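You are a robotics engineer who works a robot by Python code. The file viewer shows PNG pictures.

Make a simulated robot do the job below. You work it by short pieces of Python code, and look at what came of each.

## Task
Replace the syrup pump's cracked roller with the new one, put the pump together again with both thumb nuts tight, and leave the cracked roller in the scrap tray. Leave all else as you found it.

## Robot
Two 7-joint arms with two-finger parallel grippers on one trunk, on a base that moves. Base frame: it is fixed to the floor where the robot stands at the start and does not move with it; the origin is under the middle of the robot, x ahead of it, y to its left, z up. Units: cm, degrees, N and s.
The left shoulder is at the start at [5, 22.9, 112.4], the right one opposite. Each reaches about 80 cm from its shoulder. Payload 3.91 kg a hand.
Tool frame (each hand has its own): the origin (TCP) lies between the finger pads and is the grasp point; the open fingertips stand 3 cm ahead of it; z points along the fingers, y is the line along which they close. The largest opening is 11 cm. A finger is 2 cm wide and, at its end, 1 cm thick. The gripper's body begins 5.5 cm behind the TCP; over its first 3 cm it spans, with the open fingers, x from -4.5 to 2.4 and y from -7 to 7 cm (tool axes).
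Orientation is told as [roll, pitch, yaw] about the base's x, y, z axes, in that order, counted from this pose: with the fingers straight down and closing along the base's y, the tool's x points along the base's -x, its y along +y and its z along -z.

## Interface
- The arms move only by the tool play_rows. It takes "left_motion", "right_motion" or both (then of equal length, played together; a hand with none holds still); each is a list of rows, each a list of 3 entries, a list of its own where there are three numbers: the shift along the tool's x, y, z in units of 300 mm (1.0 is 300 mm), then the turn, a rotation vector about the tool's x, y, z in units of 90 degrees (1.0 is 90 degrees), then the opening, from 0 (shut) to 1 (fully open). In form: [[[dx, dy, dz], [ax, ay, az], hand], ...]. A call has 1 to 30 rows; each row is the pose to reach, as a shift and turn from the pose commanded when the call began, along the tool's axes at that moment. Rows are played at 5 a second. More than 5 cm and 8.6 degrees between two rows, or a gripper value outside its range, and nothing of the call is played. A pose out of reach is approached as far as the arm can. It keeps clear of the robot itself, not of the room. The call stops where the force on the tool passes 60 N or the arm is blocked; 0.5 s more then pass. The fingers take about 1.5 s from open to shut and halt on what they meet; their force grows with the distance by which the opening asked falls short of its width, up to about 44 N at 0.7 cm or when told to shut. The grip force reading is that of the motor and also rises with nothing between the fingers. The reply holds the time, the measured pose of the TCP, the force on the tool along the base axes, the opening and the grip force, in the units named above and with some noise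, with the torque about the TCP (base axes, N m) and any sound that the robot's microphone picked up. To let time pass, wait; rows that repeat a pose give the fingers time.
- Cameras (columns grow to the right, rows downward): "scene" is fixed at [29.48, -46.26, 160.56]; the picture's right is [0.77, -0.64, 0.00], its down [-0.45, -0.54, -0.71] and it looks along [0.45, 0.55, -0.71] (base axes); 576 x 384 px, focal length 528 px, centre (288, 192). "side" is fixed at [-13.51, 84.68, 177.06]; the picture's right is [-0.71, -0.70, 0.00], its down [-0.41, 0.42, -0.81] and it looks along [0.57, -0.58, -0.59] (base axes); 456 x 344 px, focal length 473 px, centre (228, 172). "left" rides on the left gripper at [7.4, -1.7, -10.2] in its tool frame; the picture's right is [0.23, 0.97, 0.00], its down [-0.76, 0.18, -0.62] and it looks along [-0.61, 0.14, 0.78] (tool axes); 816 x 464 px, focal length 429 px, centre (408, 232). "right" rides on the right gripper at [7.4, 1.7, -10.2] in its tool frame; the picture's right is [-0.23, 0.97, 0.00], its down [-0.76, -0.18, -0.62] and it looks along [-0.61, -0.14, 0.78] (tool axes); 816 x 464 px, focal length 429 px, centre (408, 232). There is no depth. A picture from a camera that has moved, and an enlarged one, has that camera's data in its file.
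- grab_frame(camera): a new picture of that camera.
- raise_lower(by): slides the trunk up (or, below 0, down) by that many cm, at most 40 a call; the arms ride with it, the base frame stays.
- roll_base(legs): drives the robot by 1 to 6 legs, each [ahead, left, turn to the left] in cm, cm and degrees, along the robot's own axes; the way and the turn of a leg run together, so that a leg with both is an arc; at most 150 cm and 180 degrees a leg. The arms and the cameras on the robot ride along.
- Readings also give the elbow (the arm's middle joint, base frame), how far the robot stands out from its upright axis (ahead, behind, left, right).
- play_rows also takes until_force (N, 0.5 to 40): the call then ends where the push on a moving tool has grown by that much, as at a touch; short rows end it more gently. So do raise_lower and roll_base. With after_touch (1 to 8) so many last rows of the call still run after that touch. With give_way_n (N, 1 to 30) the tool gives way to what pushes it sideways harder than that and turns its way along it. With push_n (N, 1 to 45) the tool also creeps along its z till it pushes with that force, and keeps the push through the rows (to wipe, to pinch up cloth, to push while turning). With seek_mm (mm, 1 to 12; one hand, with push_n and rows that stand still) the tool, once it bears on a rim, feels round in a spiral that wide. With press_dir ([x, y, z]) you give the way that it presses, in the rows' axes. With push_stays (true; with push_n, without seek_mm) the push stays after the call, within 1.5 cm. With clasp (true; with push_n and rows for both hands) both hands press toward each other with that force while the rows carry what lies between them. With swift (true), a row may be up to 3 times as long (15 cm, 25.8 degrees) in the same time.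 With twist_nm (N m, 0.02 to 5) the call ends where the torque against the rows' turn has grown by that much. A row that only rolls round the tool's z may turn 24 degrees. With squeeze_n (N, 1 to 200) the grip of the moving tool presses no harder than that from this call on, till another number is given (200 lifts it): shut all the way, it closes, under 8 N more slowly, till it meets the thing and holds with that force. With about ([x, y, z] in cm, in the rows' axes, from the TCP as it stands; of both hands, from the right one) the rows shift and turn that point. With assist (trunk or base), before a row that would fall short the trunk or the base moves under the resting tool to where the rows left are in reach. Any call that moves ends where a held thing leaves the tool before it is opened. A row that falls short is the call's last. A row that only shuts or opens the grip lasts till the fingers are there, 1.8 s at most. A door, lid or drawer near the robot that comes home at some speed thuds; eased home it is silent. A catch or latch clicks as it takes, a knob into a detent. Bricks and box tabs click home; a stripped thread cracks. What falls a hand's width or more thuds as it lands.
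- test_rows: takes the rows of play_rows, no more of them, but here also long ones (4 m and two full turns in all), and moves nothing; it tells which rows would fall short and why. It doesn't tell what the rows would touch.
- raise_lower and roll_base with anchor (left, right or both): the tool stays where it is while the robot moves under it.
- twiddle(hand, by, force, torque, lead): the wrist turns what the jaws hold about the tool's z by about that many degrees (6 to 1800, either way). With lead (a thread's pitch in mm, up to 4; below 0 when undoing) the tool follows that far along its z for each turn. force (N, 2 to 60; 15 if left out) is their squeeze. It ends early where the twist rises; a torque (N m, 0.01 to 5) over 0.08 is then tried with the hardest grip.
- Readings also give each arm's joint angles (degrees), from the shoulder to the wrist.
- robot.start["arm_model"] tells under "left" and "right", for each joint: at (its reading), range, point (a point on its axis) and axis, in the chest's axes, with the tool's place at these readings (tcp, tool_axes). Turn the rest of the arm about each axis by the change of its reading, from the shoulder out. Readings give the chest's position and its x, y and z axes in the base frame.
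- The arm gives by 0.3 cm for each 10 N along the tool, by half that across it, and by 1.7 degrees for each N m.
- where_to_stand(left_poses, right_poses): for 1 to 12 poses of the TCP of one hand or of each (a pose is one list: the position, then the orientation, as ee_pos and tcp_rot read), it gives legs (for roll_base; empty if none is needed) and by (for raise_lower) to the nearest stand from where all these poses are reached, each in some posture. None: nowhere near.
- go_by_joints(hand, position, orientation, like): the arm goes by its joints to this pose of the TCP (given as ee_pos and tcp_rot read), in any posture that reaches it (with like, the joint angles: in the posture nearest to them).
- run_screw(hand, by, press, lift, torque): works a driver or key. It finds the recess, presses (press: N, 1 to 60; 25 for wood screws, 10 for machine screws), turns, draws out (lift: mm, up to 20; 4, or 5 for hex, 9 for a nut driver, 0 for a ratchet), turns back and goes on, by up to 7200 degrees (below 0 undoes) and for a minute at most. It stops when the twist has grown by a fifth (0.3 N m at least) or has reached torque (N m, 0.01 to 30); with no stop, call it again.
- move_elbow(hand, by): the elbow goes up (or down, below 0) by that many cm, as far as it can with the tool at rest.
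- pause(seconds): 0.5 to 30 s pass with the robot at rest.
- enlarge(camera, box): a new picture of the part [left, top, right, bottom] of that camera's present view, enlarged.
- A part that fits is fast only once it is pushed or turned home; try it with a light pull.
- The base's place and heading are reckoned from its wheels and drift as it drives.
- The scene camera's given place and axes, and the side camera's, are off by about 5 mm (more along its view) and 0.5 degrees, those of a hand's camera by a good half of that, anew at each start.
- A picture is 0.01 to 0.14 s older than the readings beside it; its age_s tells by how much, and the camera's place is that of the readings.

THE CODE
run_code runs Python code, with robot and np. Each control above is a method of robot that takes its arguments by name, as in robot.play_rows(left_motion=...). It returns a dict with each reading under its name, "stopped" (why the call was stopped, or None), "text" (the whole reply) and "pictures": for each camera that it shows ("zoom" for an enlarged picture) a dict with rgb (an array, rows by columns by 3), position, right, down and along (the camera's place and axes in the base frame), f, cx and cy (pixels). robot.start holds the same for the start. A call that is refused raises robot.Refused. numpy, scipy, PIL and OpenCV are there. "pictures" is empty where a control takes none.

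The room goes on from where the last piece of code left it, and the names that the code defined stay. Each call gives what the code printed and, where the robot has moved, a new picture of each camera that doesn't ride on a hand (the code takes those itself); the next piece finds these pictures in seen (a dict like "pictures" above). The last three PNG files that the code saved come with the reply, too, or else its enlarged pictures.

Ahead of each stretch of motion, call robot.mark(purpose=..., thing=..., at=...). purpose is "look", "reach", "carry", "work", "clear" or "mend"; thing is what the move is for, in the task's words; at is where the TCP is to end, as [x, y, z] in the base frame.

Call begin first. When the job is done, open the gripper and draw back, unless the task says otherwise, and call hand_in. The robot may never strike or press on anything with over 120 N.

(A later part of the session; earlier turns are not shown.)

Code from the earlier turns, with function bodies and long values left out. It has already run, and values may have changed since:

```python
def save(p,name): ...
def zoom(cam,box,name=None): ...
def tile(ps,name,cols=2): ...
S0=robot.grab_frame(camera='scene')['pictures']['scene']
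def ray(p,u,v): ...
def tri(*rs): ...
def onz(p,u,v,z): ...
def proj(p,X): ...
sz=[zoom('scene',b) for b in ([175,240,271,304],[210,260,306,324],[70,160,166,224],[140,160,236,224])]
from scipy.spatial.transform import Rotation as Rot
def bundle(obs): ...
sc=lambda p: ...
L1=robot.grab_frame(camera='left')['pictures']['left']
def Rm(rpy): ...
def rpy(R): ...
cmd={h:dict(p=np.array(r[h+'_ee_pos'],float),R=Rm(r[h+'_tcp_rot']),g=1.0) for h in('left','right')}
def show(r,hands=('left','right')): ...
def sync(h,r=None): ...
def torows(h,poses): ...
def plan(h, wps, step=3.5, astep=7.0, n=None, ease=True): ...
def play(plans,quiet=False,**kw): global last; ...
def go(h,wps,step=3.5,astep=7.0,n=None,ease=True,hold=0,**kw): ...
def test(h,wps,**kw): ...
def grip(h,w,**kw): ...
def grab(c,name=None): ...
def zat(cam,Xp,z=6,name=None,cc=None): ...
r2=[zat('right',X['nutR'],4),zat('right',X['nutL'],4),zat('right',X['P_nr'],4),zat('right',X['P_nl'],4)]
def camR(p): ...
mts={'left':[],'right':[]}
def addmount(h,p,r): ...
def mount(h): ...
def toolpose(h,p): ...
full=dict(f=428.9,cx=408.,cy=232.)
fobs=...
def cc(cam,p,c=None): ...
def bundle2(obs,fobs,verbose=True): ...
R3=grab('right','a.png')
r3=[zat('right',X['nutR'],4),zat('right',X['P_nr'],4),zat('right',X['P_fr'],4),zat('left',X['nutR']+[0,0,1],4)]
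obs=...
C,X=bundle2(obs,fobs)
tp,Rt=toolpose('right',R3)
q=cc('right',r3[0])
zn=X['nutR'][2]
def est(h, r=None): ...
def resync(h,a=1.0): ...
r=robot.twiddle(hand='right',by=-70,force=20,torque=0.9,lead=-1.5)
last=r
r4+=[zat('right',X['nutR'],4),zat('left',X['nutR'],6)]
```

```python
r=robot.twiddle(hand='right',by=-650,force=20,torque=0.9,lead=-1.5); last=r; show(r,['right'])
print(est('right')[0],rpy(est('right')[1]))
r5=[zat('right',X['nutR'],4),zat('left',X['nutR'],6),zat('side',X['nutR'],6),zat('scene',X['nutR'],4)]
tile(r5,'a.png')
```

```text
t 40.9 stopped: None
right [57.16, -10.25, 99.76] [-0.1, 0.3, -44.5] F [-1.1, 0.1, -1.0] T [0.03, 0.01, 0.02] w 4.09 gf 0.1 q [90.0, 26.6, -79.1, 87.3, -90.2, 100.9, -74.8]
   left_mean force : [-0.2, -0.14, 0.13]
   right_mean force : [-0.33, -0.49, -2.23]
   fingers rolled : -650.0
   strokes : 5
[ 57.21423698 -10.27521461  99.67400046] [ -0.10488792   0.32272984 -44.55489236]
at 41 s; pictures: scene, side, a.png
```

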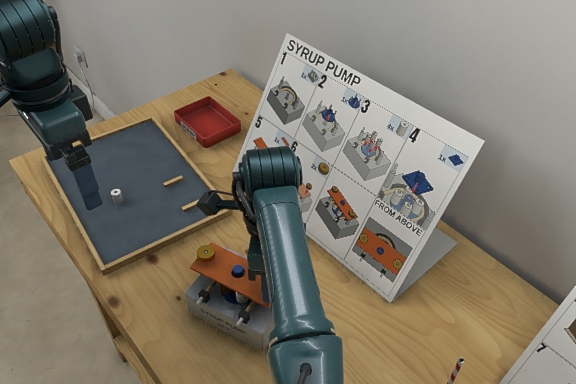

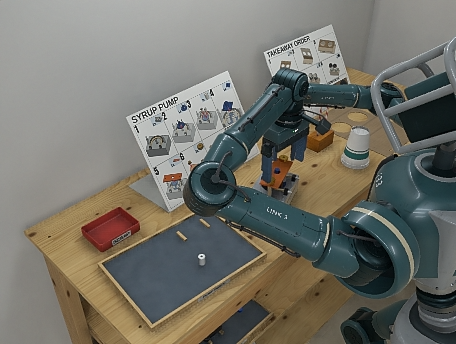

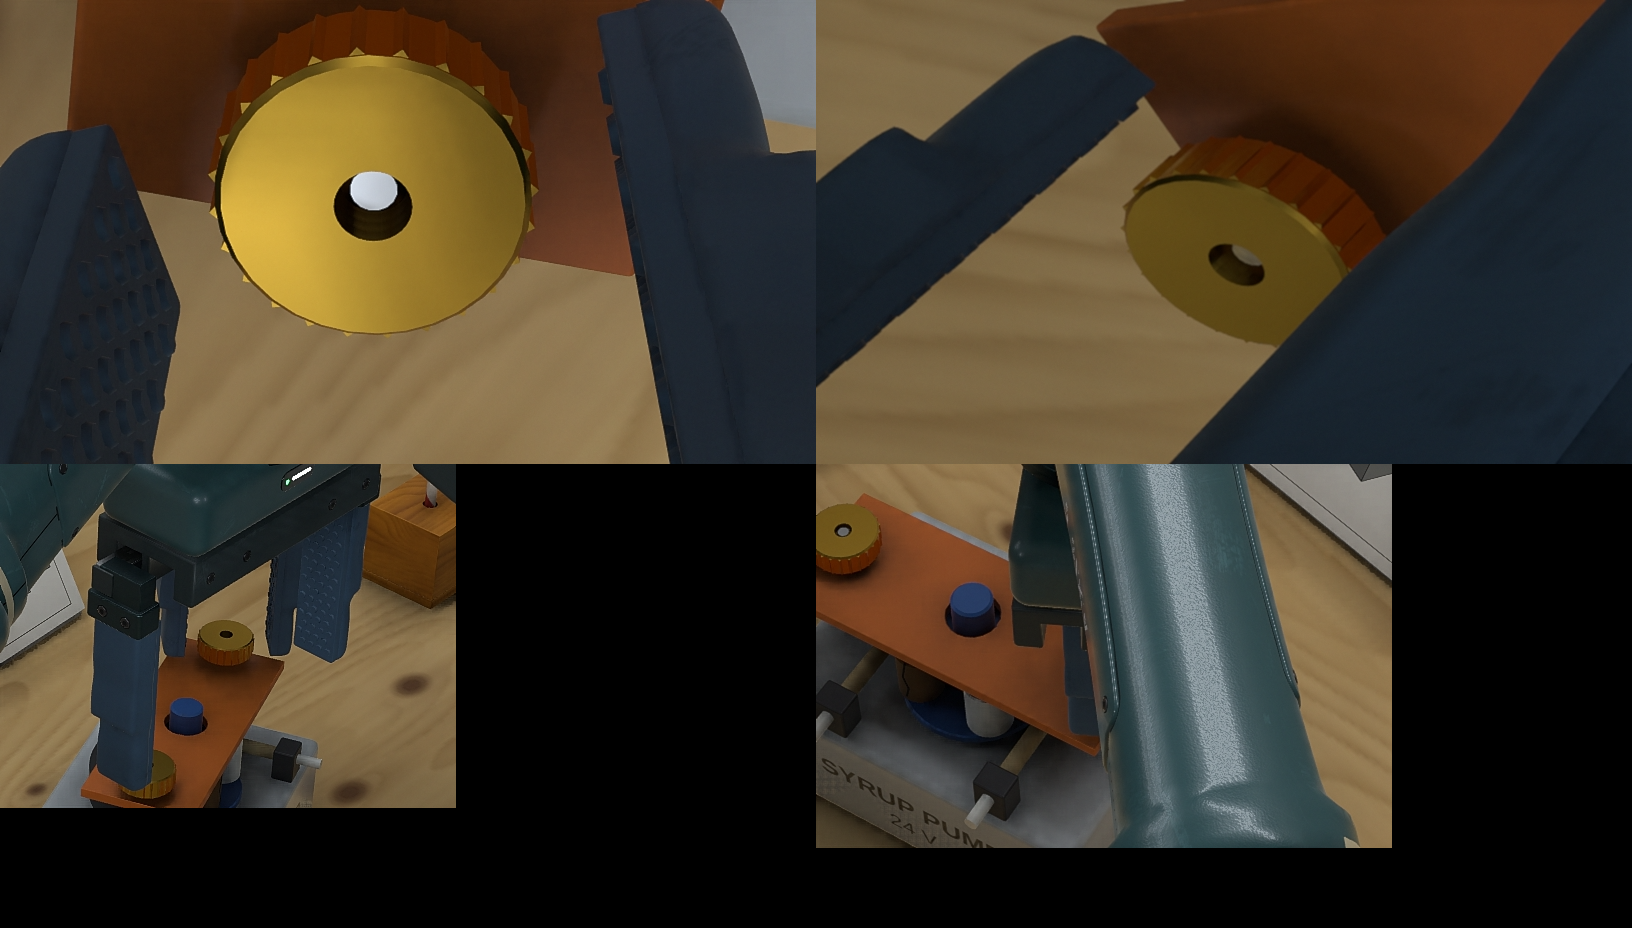

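```python
for cam,p in(('left',r5[1]),('right',r5[0])):
    q=cc(cam,p); print(proj(q,X['nutR']),proj(q,X['nutR']+[0,0,1])-proj(q,X['nutR']))
print(r['text'])
```

```text
[427.5 252.4] [-44.5  44.1]
[365.5 205.8] [-3.2 62.6]
t: 40.9
left_ee_pos: [41.09, 11.1, 114.71]
left_tcp_rot: [0.0, 0.0, 0.0]
left_force: [0.0, -0.4, -0.4]
left_mean force: [-0.2, -0.14, 0.13]
left_ft_torque: [-0.02, -0.02, -0.04]
left_grip_width: 11.01
left_grip_force: 0.0
left_joint angles: [115.4, 35.3, -77.0, 112.2, 120.8, -106.2, 83.8]
left_elbow: [36.05, 39.48, 124.41]
right_ee_pos: [57.16, -10.25, 99.76]
right_tcp_rot: [-0.1, 0.3, -44.5]
right_force: [-1.1, 0.1, -1.0]
right_mean force: [-0.33, -0.49, -2.23]
right_ft_torque: [0.03, 0.01, 0.02]
right_grip_width: 4.09
right_grip_force: 0.1
right_joint angles: [90.0, 26.6, -79.1, 87.3, -90.2, 100.9, -74.8]
right_elbow: [41.05, -35.01, 113.11]
trunk travel left (down, up): [-34.7, 15.6]
robot x, y, heading: [7.47, 0.08, 0.3]
stands out: [55.4, 29.5, 45.6, 41.7]
chest position: [7.52, -0.02, 112.72]
chest axes: [[1.0, -0.0002, -0.0001], [0.0002, 1.0, 0.0], [0.0001, 0.0, 1.0]]
fingers rolled: -650.0
strokes: 5
at 41 s; pictures: none, as the robot has not moved
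```

```python
r=robot.twiddle(hand='right',by=-1800,force=15,lead=-1.0); last=r; show(r,['right'])
print(est('right')[0],rpy(est('right')[1]))
r6=[zat('right',X['nutR'],4),zat('left',X['nutR'],6),zat('side',X['nutR'],6),zat('scene',X['nutR'],4)]
tile(r6,'a.png')
```

```text
t 73.8 stopped: it has come off its thread and is still held
right [57.2, -10.13, 100.29] [-0.1, 0.4, 26.0] F [-0.5, 0.5, -0.3] T [-0.02, -0.02, 0.03] w 2.61 gf 12.4 q [90.2, 26.3, -78.5, 87.1, -90.3, 102.0, -145.4]
   fingers rolled : -790.0
   strokes : 5
[ 57.22161787 -10.15440583 100.26548797] [-0.11840463  0.40356727 26.01016609]
at 74 s; pictures: scene, side, a.png
```

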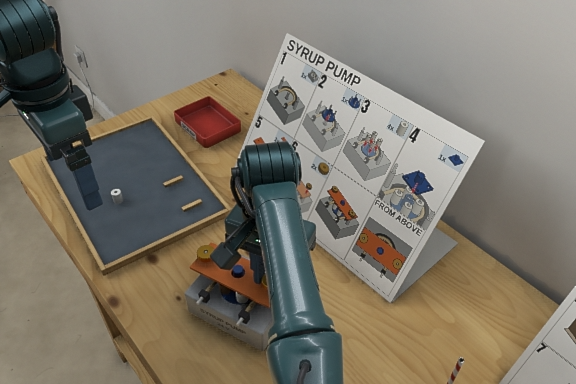

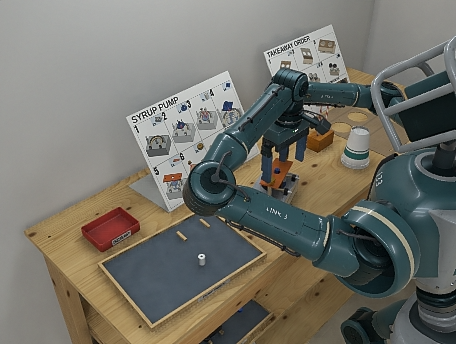

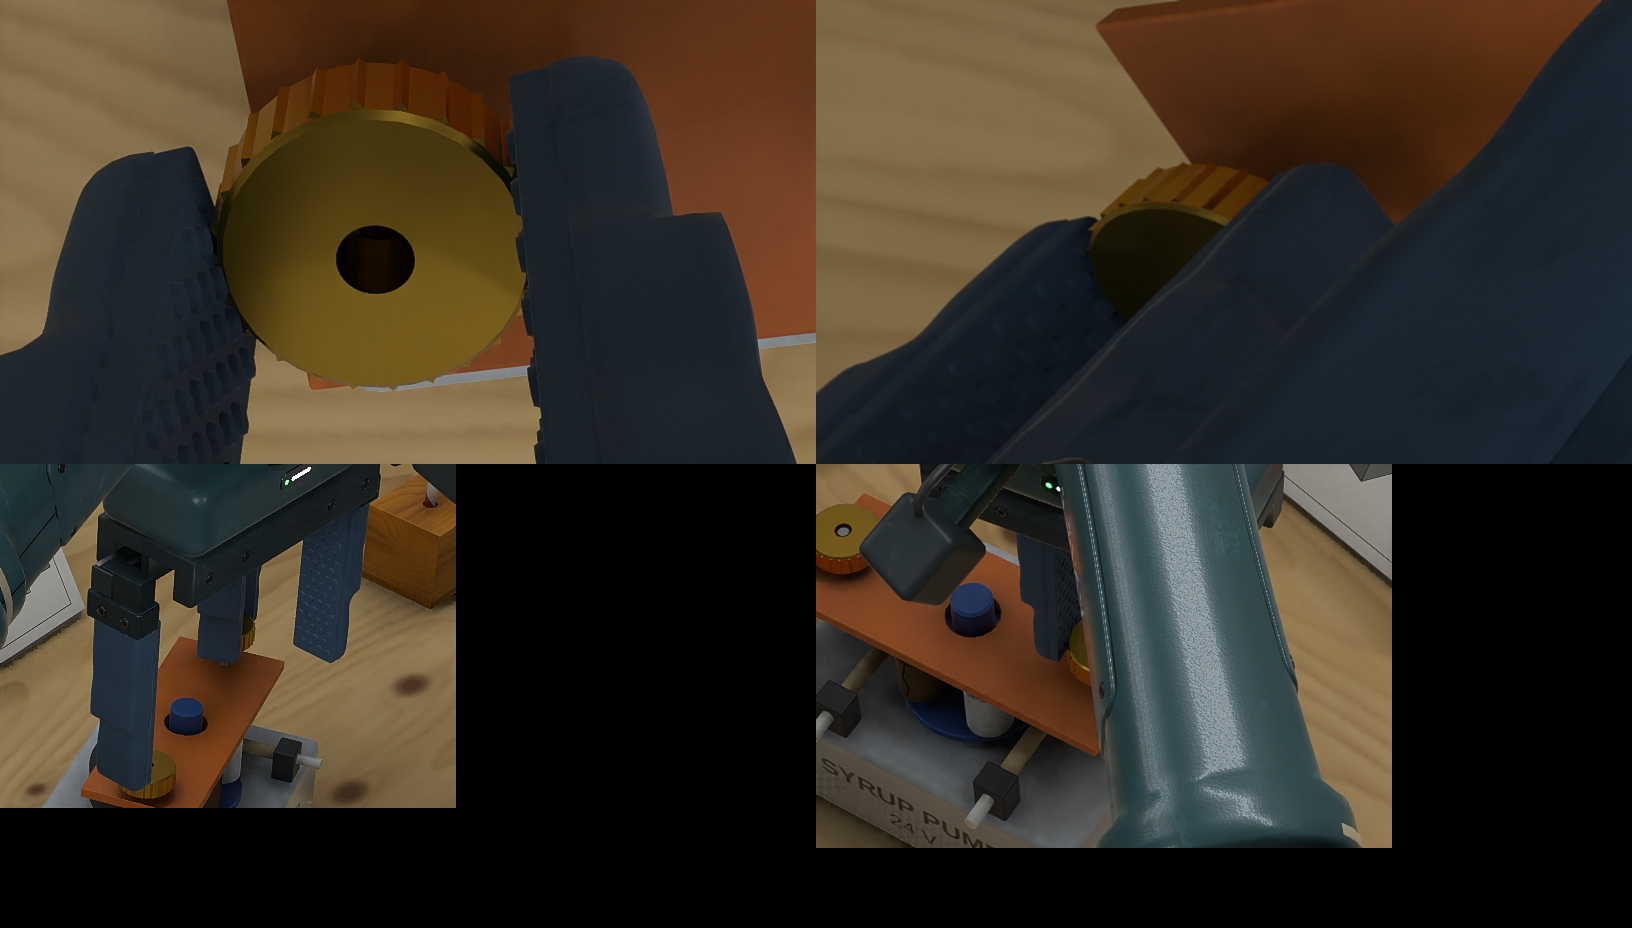

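```python
resync('right'); cmd['right']['g']=0.0
offR=(cmd['right']['p'].copy(),cmd['right']['R'].copy())
robot.mark(purpose='carry',thing='right thumb nut',at=[51,-27,107])
p=cmd['right']['p']
r=go('right',[([57.2,-10.2,103],[0,0.2,26],0)],n=4,squeeze_n=20)
print(est('right')[0],rpy(est('right')[1]))
r7=[zat('right',X['nutR']+[0,0,1],4),zat('left',X['nutR']+[0,0,1],6)]
tile(r7,'a.png')
def campic(h,p,o):
    t,R=mount(h); Rt=Rm(o); Rc=Rt@R
    return dict(position=np.array(p)+Rt@t,right=Rc[:,0],down=Rc[:,1],along=Rc[:,2],**full)
for p,o in(([51,-27,107],[15,0,15]),([53,-26,105],[20,0,15]),([54,-26,104],[25,0,10])):
    q=campic('right',p,o); w=np.array(p)-Rm(o)[:,2]*19
    print(q['position'].round(1),proj(q,[55,-5,94]),proj(q,X['nutL']),proj(q,X['nutR']),'scene',proj(S0,w),proj(S0,q['position']))
    test('right',[(p,o,0)])
```

```text
t 75.1 stopped: None
right [57.18, -10.24, 103.15] [0.0, 0.3, 26.1] F [-0.1, -0.9, -0.5] T [0.03, 0.0, -0.02] w 2.58 gf 17.5 q [95.5, 26.2, -81.0, 85.9, -85.6, 102.0, -145.6]
   right joints allow a turn about the tool's z of : [320.0, -20.0]
[ 57.23040752 -10.18573102 103.13828949] [-0.03729427  0.36352057 26.13464231]
[ 44.2 -29.9 117.3] [662.6 130. ] [783.  113.6] [619.1 186.8] scene [390.2 274.8] [298.2 364.3]
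every row is in reach
[ 46.4 -29.7 115.2] [650.3 108.9] [773.3  85.6] [612.5 169.2] scene [409.8 281.4] [315.4 359.8]
every row is in reach
[ 47.2 -30.  114. ] [643.4  66.4] [767.7  27. ] [614.3 132.5] scene [426.4 299.9] [323.7 362.8]
every row is in reach
at 75 s; pictures: scene, side, a.png
```

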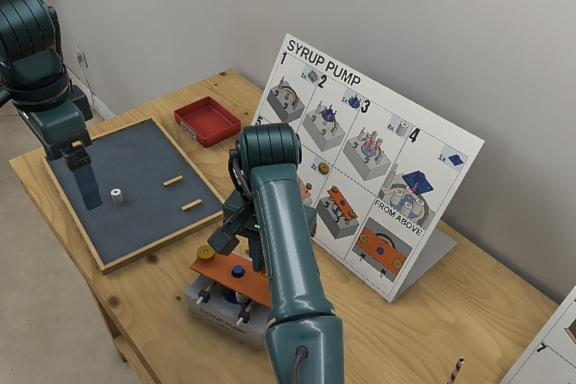

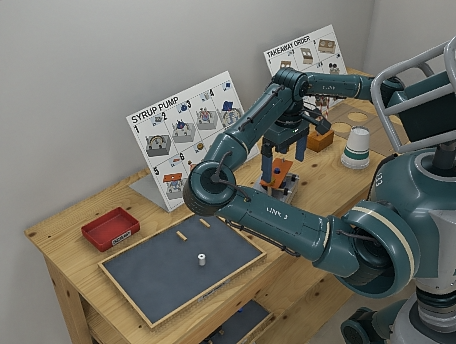

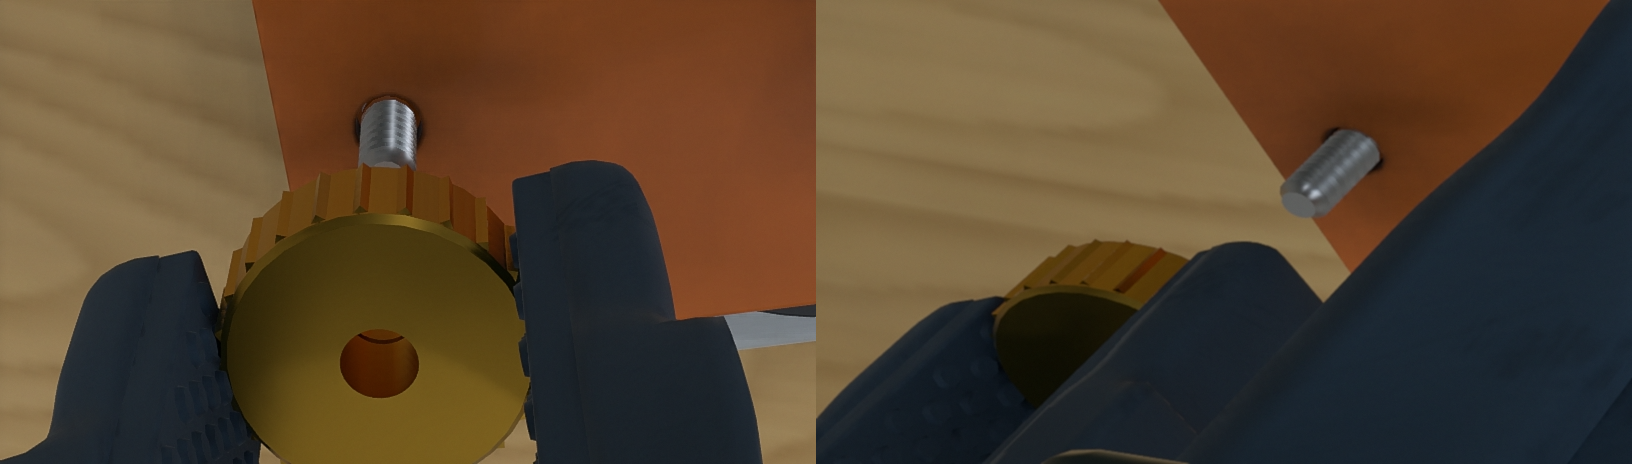

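```python
resync('right',0.7); resync('left')
robot.mark(purpose='reach',thing='left thumb nut',at=[53.03,0.54,99.2])
N=12
pr=plan('right',[([53,-27,106],[15,0,15],0)],n=9); pr+=[pr[-1]]*(N-9)
pl=plan('left',[([51.5,2,106],[0,0,-22],6),([53.03,0.54,101.0],[0,0,-30],4.6)],n=N)
r=play({'left':pl,'right':pr})
L2=grab('left','a.png'); R4=grab('right','c.png'); addmount('left',L2,r); addmount('right',R4,r)
l3=[zat('left',X['nutL'],4),zat('left',X['P_fl'],4),zat('right',X['nutL'],4),zat('right',X['nutR']-[0,0,1],4)]
tile(l3,'b.png')
print(est('left')[0],rpy(est('left')[1]))
```

```text
t 77.9 stopped: None
left [52.99, 0.61, 101.02] [-0.2, 0.3, -30.0] F [0.0, 0.0, 0.1] T [0.03, 0.04, 0.0] w 4.63 gf 0.1 q [101.7, 14.2, -91.7, 87.1, 101.6, -91.9, 43.0]
right [52.9, -27.11, 105.93] [14.9, -0.2, 14.9] F [0.0, -0.2, 0.0] T [0.03, 0.01, 0.01] w 2.58 gf 17.4 q [93.3, 57.4, -73.2, 95.1, -72.3, 102.8, -152.6]
   left joints allow a turn about the tool's z of : [210.0, -130.0]
   right joints allow a turn about the tool's z of : [330.0, -20.0]
[ 53.00362663   0.57753507 101.08140076] [ -0.16836223   0.3143541  -29.99714989]
at 78 s; pictures: scene, side, a.png, c.png, b.png
```

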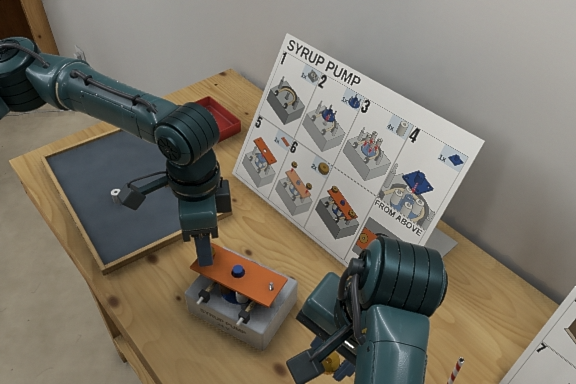

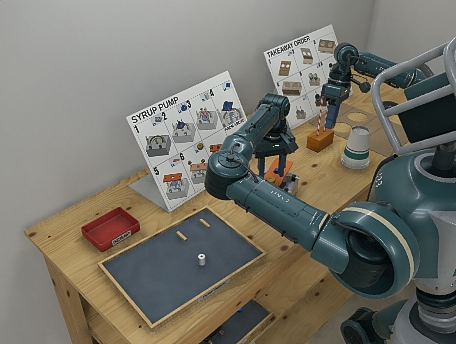

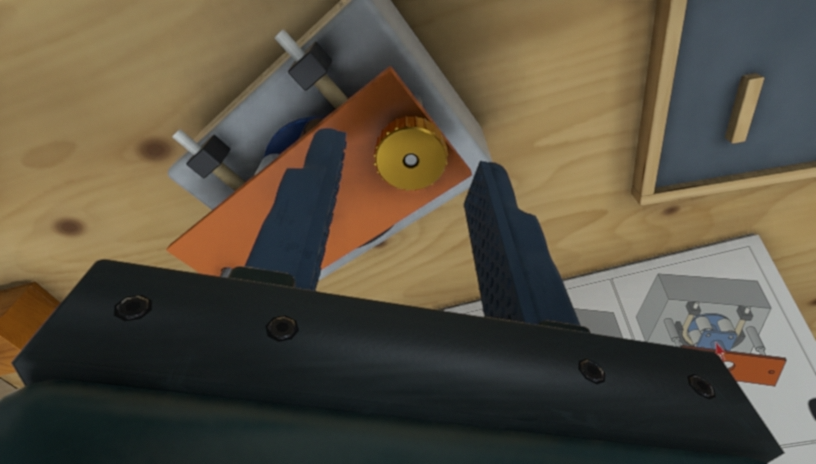

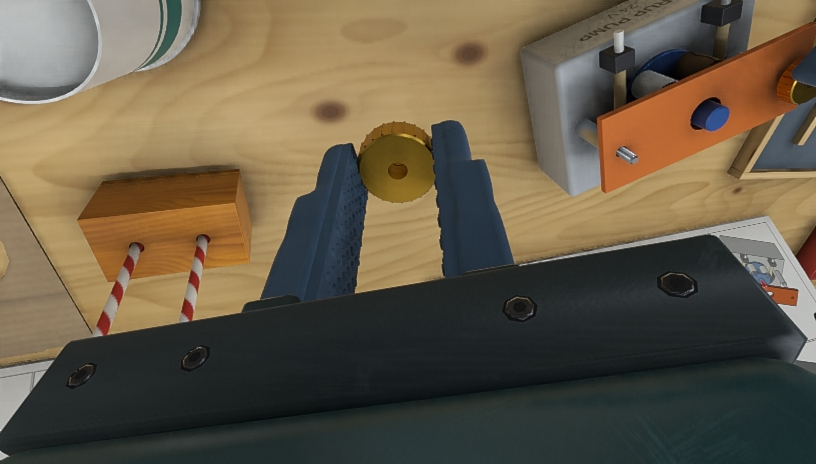

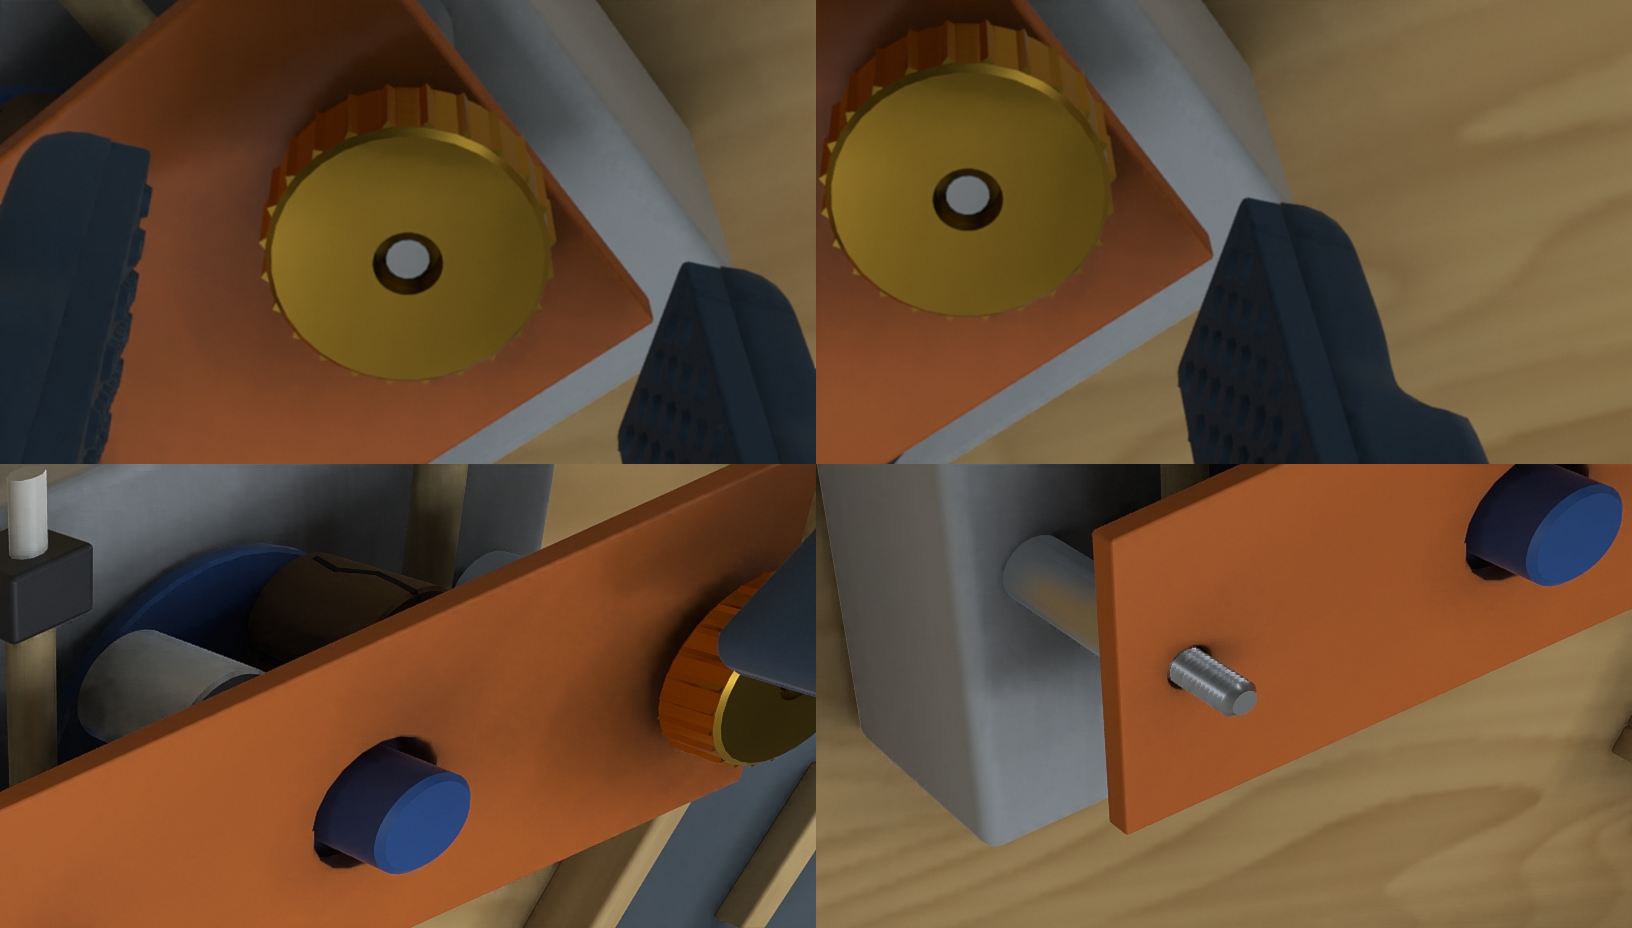

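```python
obs+=[('nutL','left',l3[0],408,263.5),('P_fl','left',l3[0],653,321),('P_nr','right',l3[3],1111-816,541-464),('P_fr','right',l3[3],1127-816,835-464),
('studR','right',l3[3],1244.5-816,703-464),('studR','left',r7[1],1297-816,205),('studR','right',r3[0],385,205.5),('studR','right',r2[0],404.5,168),
('studL','left',l3[0],407.5,259),('studL','right',r2[1],1276-816,149),('P_nl','left',L2,391,73),('P_nr','left',L2,166,249),('k3','left',L2,154,149),('k3','right',R4,470,52)]
fobs+=[('left',l3[0],151,149,1,-1,4.63),('left',l3[0],685,260,1,1,4.63),('left',l3[1],1177-816,376,-1,1,4.63)]
C,X=bundle2(obs,fobs)
for k in X:
    if k[0] in 'PnrsAB': print(k,X[k].round(2))
print(onz(cc('left',l3[0]),408,263.5,X['nutL'][2]),toolpose('left',L2)[0])
```

```text
bad P_nl side [2.3 1.4]
bad left (361, 376, -1, 1, 4.63) [ 0.6 -2.3]
finger [-0.024  0.08   0.011]
scene [ 0.62  0.6  -0.1  -0.36 -0.31 -0.29]
side [-0.23 -0.06 -0.01  0.08 -0.04  0.09]
left [ 0.48 -0.07 -0.31 -0.19 -0.02  0.05]
right [-0.19  0.36 -0.2   0.14 -0.03  0.28]
A_fl [63.69 27.06 87.52]
A_fr [63.55 26.32 87.59]
A_nl [59.73 27.42 87.53]
A_nr [59.66 26.66 87.57]
B_fl [62.91 19.08 87.59]
B_fr [62.78 18.31 87.66]
B_nl [58.95 19.45 87.5 ]
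B_nr [58.89 18.68 87.54]
P_fl [55.24  2.67 95.85]
P_fr [ 60.16 -10.41  95.88]
P_nl [50.14  0.71 95.77]
P_nr [ 55.   -12.35  95.87]
nutL [53.06  0.58 97.28]
nutR [ 57.17 -10.27  97.29]
roller [50.8  29.31 89.21]
studL [53.06  0.58 97.18]
studR [ 57.17 -10.27  97.18]
[53.11  0.62 97.28] [ 53.01725325   0.54507014 101.14280153]
at 78 s; pictures: none, as the robot has not moved
```

```python
resync('left',0.7)
r=go('left',[([53.08,0.59,99.15],[0,0,-30],3.8)],n=3)
print(est('left')[0],rpy(est('left')[1]))
l4=[zat('left',X['nutL'],4)]
robot.mark(purpose='work',thing='left thumb nut',at=[53.08,0.59,100.1])
r=robot.twiddle(hand='left',by=-1800,force=18,torque=0.9,lead=-1.0); last=r; show(r,['left'])
print(est('left')[0],rpy(est('left')[1]))
l4+=[zat('left',X['nutL'],4),zat('scene',X['nutL'],6),zat('right',X['nutL'],4)]
tile(l4,'a.png')
```

```text
t 79.1 stopped: None
left [53.13, 0.6, 98.96] [-0.1, -0.2, -29.8] F [0.0, 0.3, 0.3] T [0.03, -0.01, -0.02] w 3.7 gf 0.1 q [99.8, 14.7, -92.7, 88.3, 99.5, -89.9, 43.5]
   left joints allow a turn about the tool's z of : [210.0, -130.0]
[53.14411809  0.66648713 99.01903066] [ -0.07071025  -0.22154794 -29.84079673]
t 139.1 stopped: it has come off its thread and is still held
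left [53.2, 0.68, 99.92] [-0.2, 0.0, 80.8] F [-1.2, -0.3, 0.0] T [0.01, 0.05, 0.02] w 2.59 gf 16.1 q [80.4, 10.7, -66.1, 87.9, 78.8, -111.4, 153.8]
   fingers rolled : -1550.0
   strokes : 10
[53.19420485  0.52033811 99.92668022] [-1.35410573e-01  1.15171588e-02  8.07794778e+01]
at 139 s; pictures: scene, side, a.png
```

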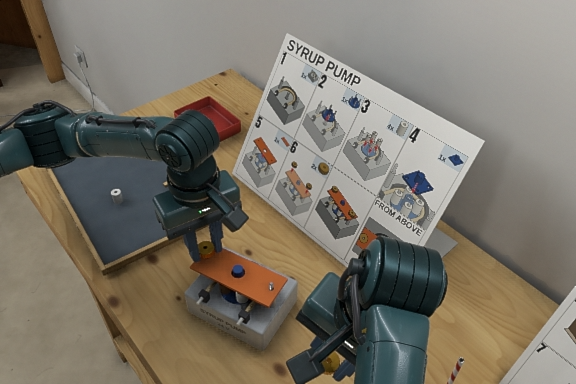

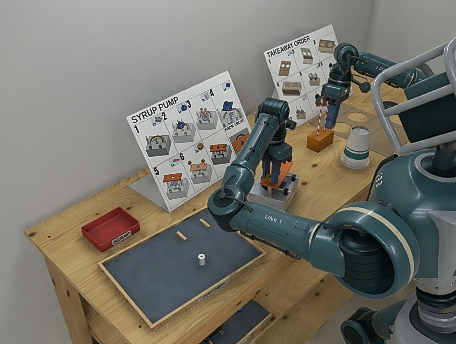

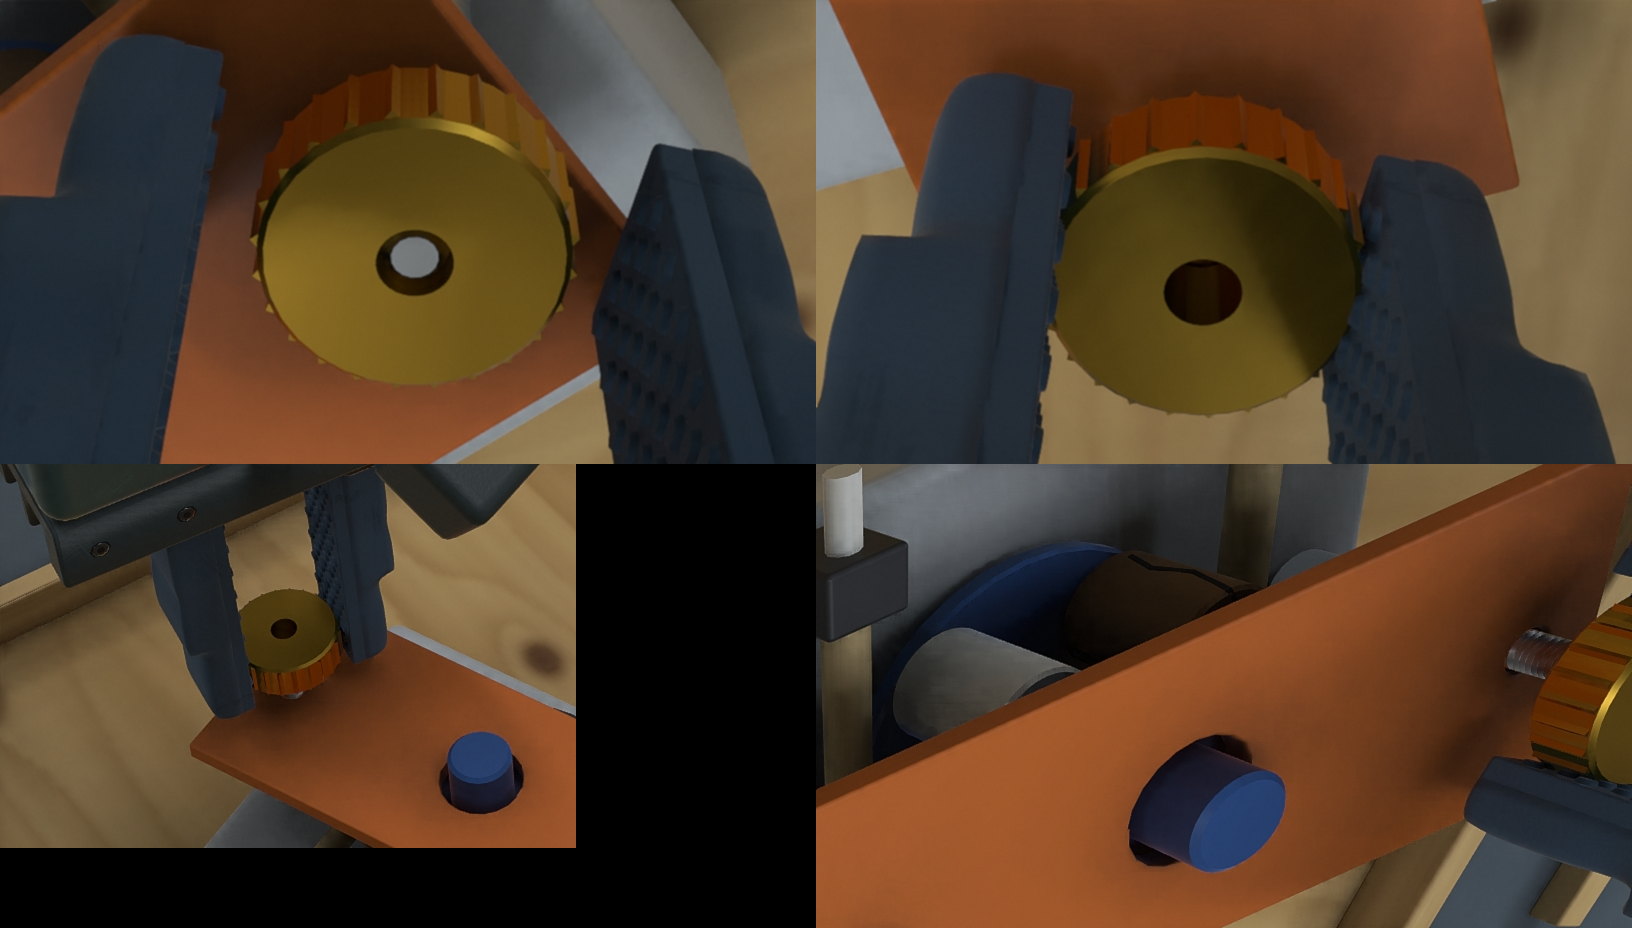

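```python
resync('left'); cmd['left']['g']=0.0
offL=(cmd['left']['p'].copy(),cmd['left']['R'].copy())
def intool(h,p,u,v,zt):
    # point of pixel (u,v) on the plane z=zt of the tool's frame
    tp,Rt=toolpose(h,p); o,d=ray(cc(h,p),u,v); o=Rt.T@(o-tp); d=Rt.T@d
    return (o+d*(zt-o[2])/d[2]).round(3)
for zt in(1.6,1.7,1.8,1.9): print(zt,intool('left',l4[1],1203-816,292,zt),intool('right',r7[0],379.5,363.5,zt+.2))
robot.mark(purpose='carry',thing='left thumb nut',at=[46.5,19,89.9])
p=cmd['left']['p']
r=go('left',[([p[0]-.05,p[1],102.6],[0,0,78],0)],n=4,squeeze_n=20)
q=cc('left',L1)
for z in(87.5,88):
    print(z,[tuple(onz(q,u,v,z)) for u,v in((464,37),(385,246),(783,153),(570,291))])
print(tri(ray(q,377,250),ray(cc('left',L2),640,205),ray(cc('scene',sz[3]),1128-576,680-384)))
q=cc('left',L2); print(onz(q,735,179,86.8),onz(q,735,183,87.7),onz(q,655,193,87.7))
tile([zat('scene',X['nutL']+[0,0,2],6),zat('side',X['nutL']+[0,0,2],6),grab('left')],'a.png')
```

```text
1.6 [ 0.109 -0.02   1.6  ] [0.21  0.067 1.8  ]
1.7 [ 0.046 -0.005  1.7  ] [0.153 0.051 1.9  ]
1.8 [-0.017  0.01   1.8  ] [0.097 0.034 2.   ]
1.9 [-0.08   0.025  1.9  ] [0.04  0.018 2.1  ]
t 140.4 stopped: None
left [53.05, 0.41, 102.49] [-0.2, 0.0, 78.2] F [0.1, 0.3, -0.3] T [-0.01, -0.01, 0.0] w 2.58 gf 20.9 q [87.8, 11.7, -70.9, 86.7, 86.3, -108.4, 152.2]
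   left joints allow a turn about the tool's z of : [320.0, -20.0]
87.5 [(np.float64(41.55), np.float64(16.02), np.float64(87.5)), (np.float64(65.29), np.float64(14.03), np.float64(87.5)), (np.float64(44.75), np.float64(49.83), np.float64(87.5)), (np.float64(67.41), np.float64(38.29), np.float64(87.5))]
88 [(np.float64(41.44), np.float64(15.94), np.float64(88.0)), (np.float64(64.86), np.float64(13.96), np.float64(88.0)), (np.float64(44.59), np.float64(49.29), np.float64(88.0)), (np.float64(66.96), np.float64(37.91), np.float64(88.0))]
(array([66.2 , 13.22, 87.37]), [0.03, 0.04, 0.05])
[66.37 19.54 86.8 ] [65.95 18.98 87.7 ] [65.24 14.01 87.7 ]
at 140 s; pictures: scene, side, a.png
```

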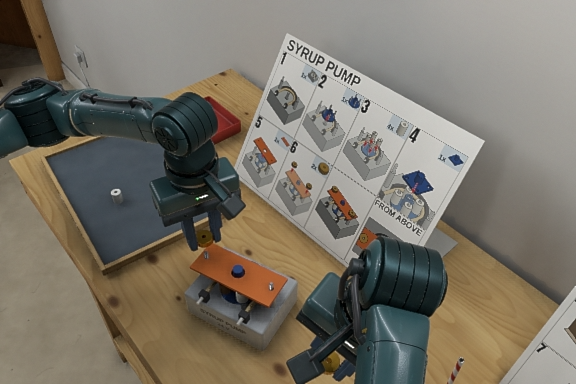

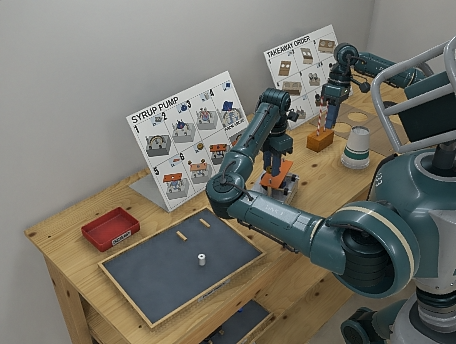

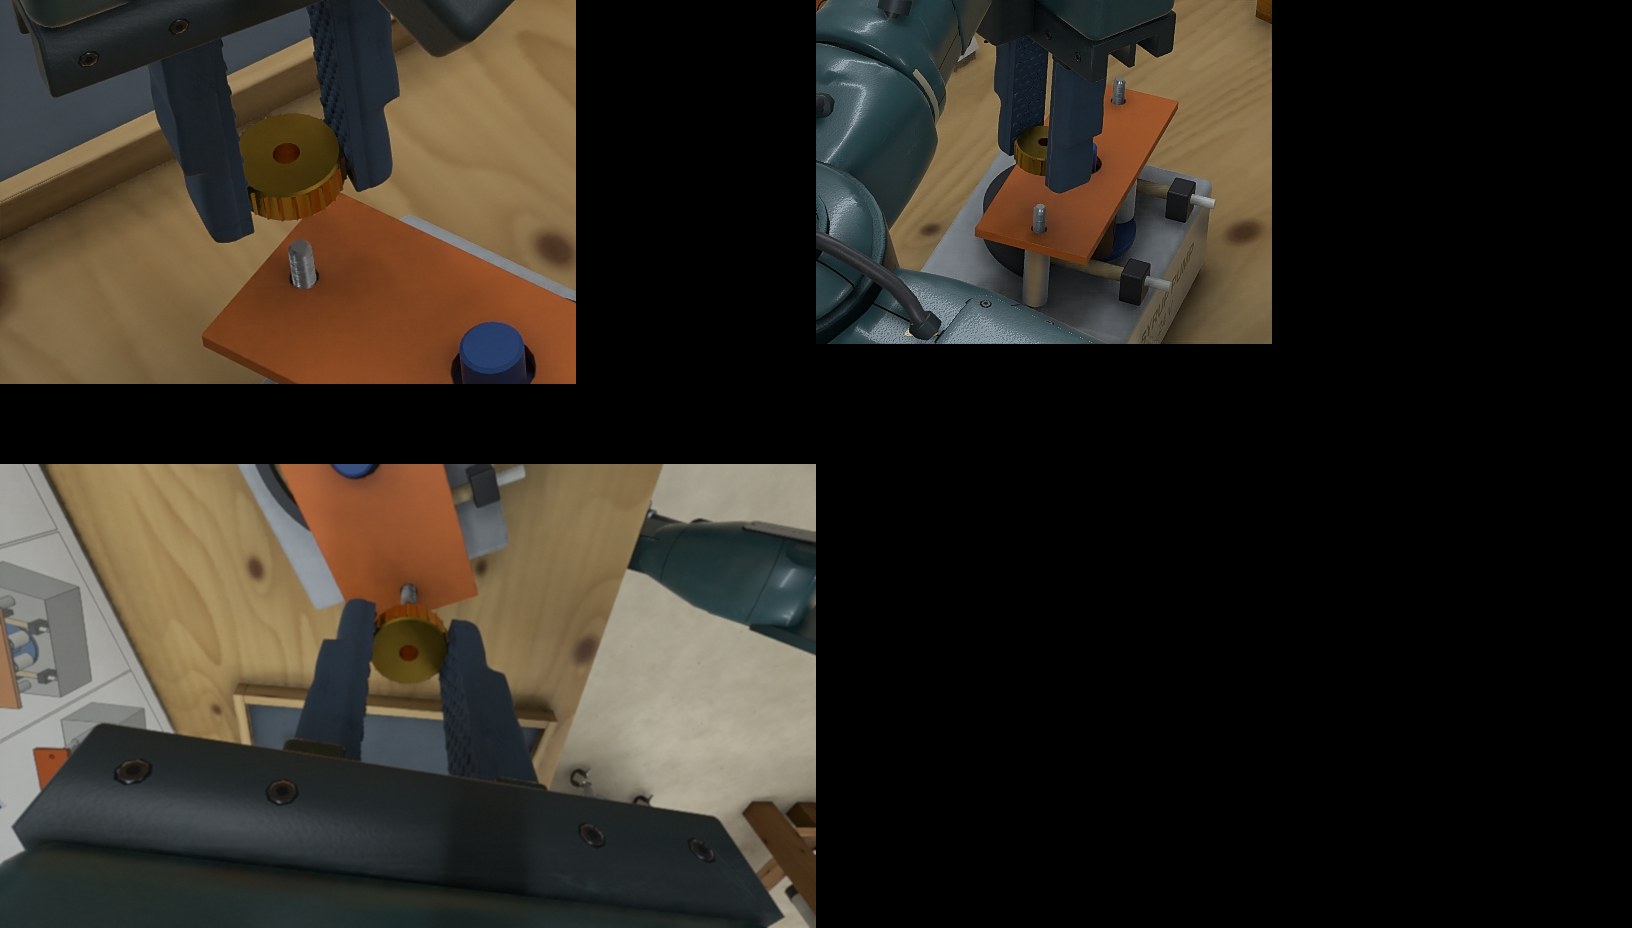

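```python
resync('left',0.7)
r=go('left',[([51.5,7,102.8],[0,0,55],0),([47.2,18,96],[0,0,8],0),([46.5,19.5,90.8],[0,0,0],0)])
print(last['left_elbow'])
resync('left',0.7)
r=go('left',[([46.5,19.5,89.2],[0,0,0],0)],n=10,ease=False,until_force=3)
print(est('left')[0],rpy(est('left')[1]))
tile([zat('scene',[46.5,19.5,88],6),zat('side',[46.5,19.5,88],6),grab('left'),zat('left',[46.5,19.5,88],4)],'a.png')
```

```text
t 144.1 stopped: None
left [46.66, 19.75, 90.79] [-0.1, 0.1, -0.1] F [0.1, -0.2, -1.3] T [0.0, -0.01, -0.01] w 2.58 gf 21.2 q [80.1, 52.5, -83.2, 119.2, 84.3, -91.9, 66.1]
   left joints allow a turn about the tool's z of : [230.0, -100.0]
[33.06, 46.28, 108.77]
t 146.0 stopped: stopped in row 7 (left hand): the force on the tool changed by as much as was asked; the commanded pose now lies on the row's line, as far along as the tool got
left [46.5, 19.62, 90.0] [-0.1, 0.1, -0.1] F [0.3, -0.1, -0.5] T [-0.01, 0.0, -0.03] w 2.58 gf 21.1 q [79.1, 52.5, -83.7, 119.3, 83.2, -91.1, 66.3]
   left joints allow a turn about the tool's z of : [240.0, -100.0]
   stopped in row 7 (left hand) : the force on the tool changed by as much as was asked; the commanded pose now lies on the row's line, as far along as the tool got
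[46.44197317 19.61637571 90.00024614] [-0.09239877  0.15036198 -0.10479316]
at 146 s; pictures: scene, side, a.png
```

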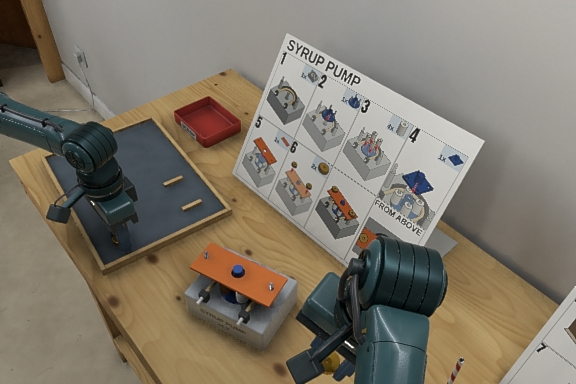

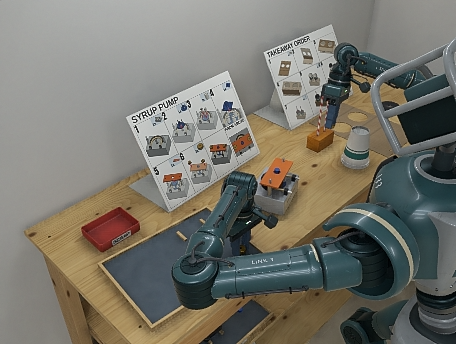

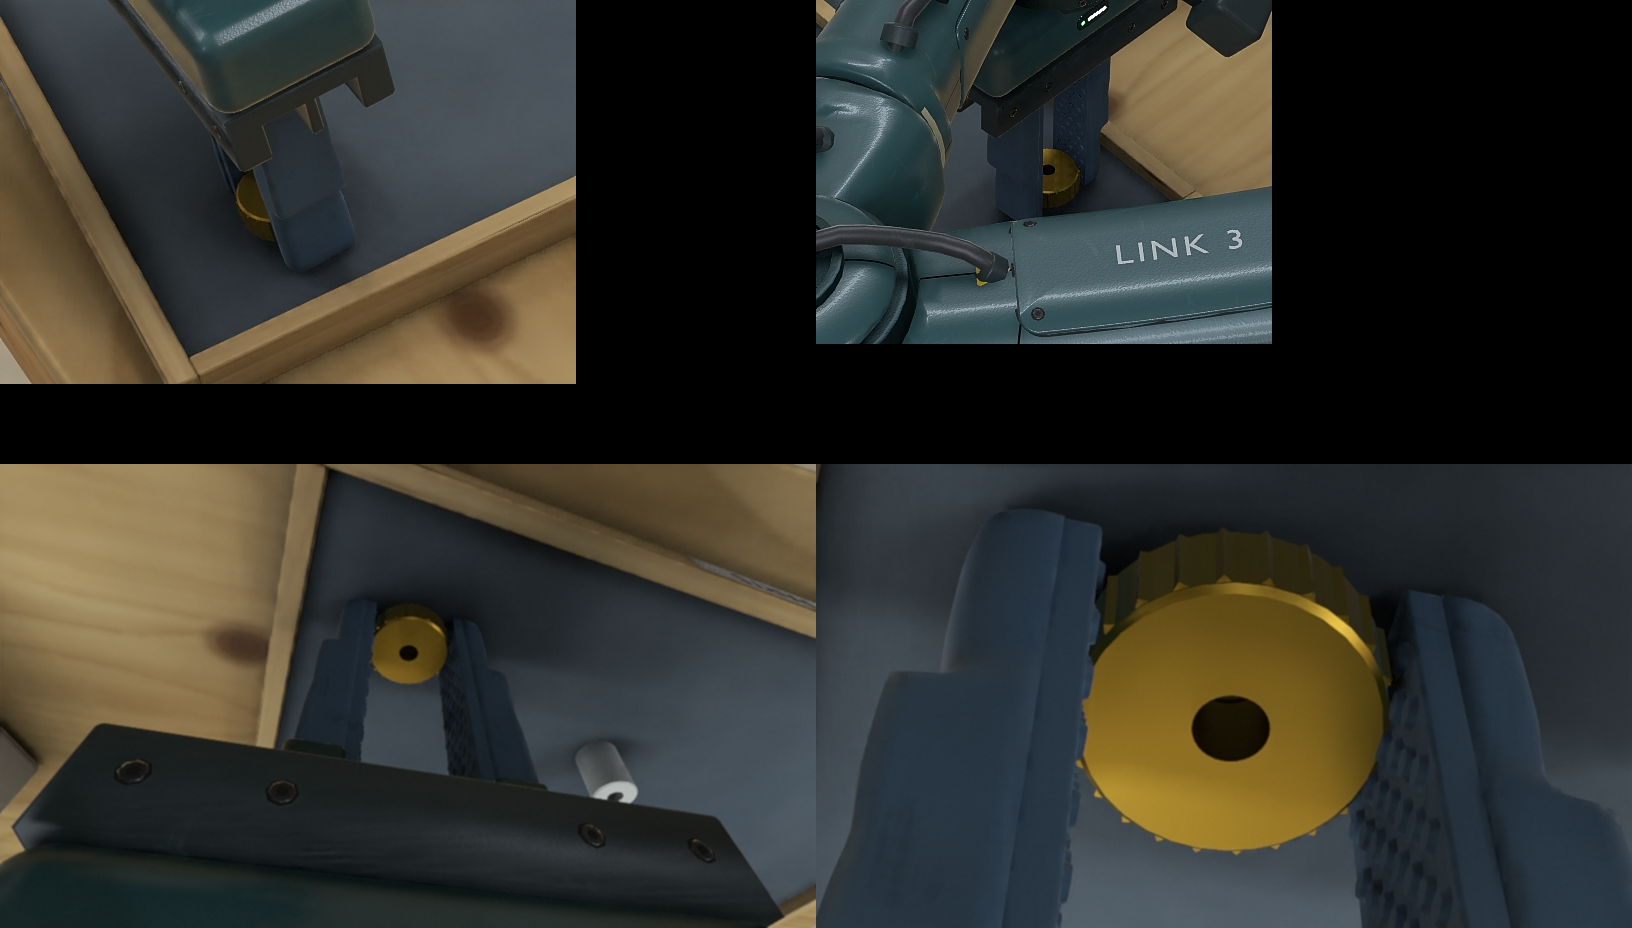

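```python
resync('left'); nutL_set=cmd['left']['p'].copy()
robot.mark(purpose='clear',thing='left thumb nut',at=[46.5,19.6,94])
r=grip('left',3.8)
l5=[zat('left',[46.5,19.5,88],4),zat('left',X['roller'],4)]
ctr=(X['studL']+X['studR'])/2; dv=X['studL']-X['studR']; pyaw=np.degrees(np.arctan2(-dv[0],dv[1])); print(ctr,pyaw)
robot.mark(purpose='reach',thing='pump cover plate',at=[ctr[0],ctr[1],98.1])
r=go('left',[([46.5,19.6,94],[0,0,0],4.2),([49,13,102],[0,0,-28],6),([54,-2.5,104],[0,0,-62],7),([ctr[0],ctr[1],101.2],[0,0,pyaw-90],7)])
L3=grab('left','a.png'); addmount('left',L3,r)
l5+=[zat('scene',[46.5,19.5,88],6),zat('left',ctr-[0,0,1],3)]
tile(l5,'b.png'); print(est('left')[0],rpy(est('left')[1]))
```

```text
t 146.5 stopped: None
left [46.48, 19.61, 90.0] [0.3, -0.2, 0.0] F [-0.6, -0.2, -0.7] T [0.0, 0.01, -0.01] w 3.74 gf 0.2 q [79.1, 52.4, -83.8, 119.6, 82.7, -91.3, 66.7]
   left_mean force : [-0.32, 0.07, 0.22]
   right_mean force : [-0.09, 0.02, -0.69]
   left joints allow a turn about the tool's z of : [240.0, -100.0]
[55.11764736 -4.84805172 97.17848333] 20.729212354150178
t 150.0 stopped: None
left [55.11, -4.95, 101.14] [0.1, 0.4, -69.4] F [-0.5, -0.3, 0.2] T [0.01, -0.01, 0.01] w 7.11 gf 0.0 q [95.5, 2.4, -82.8, 72.5, 93.0, -98.9, 1.3]
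   left joints allow a turn about the tool's z of : [170.0, -170.0]
[ 55.17871407  -4.8868357  101.16411683] [  0.09335618   0.36936908 -69.41240409]
at 150 s; pictures: scene, side, a.png, b.png
```

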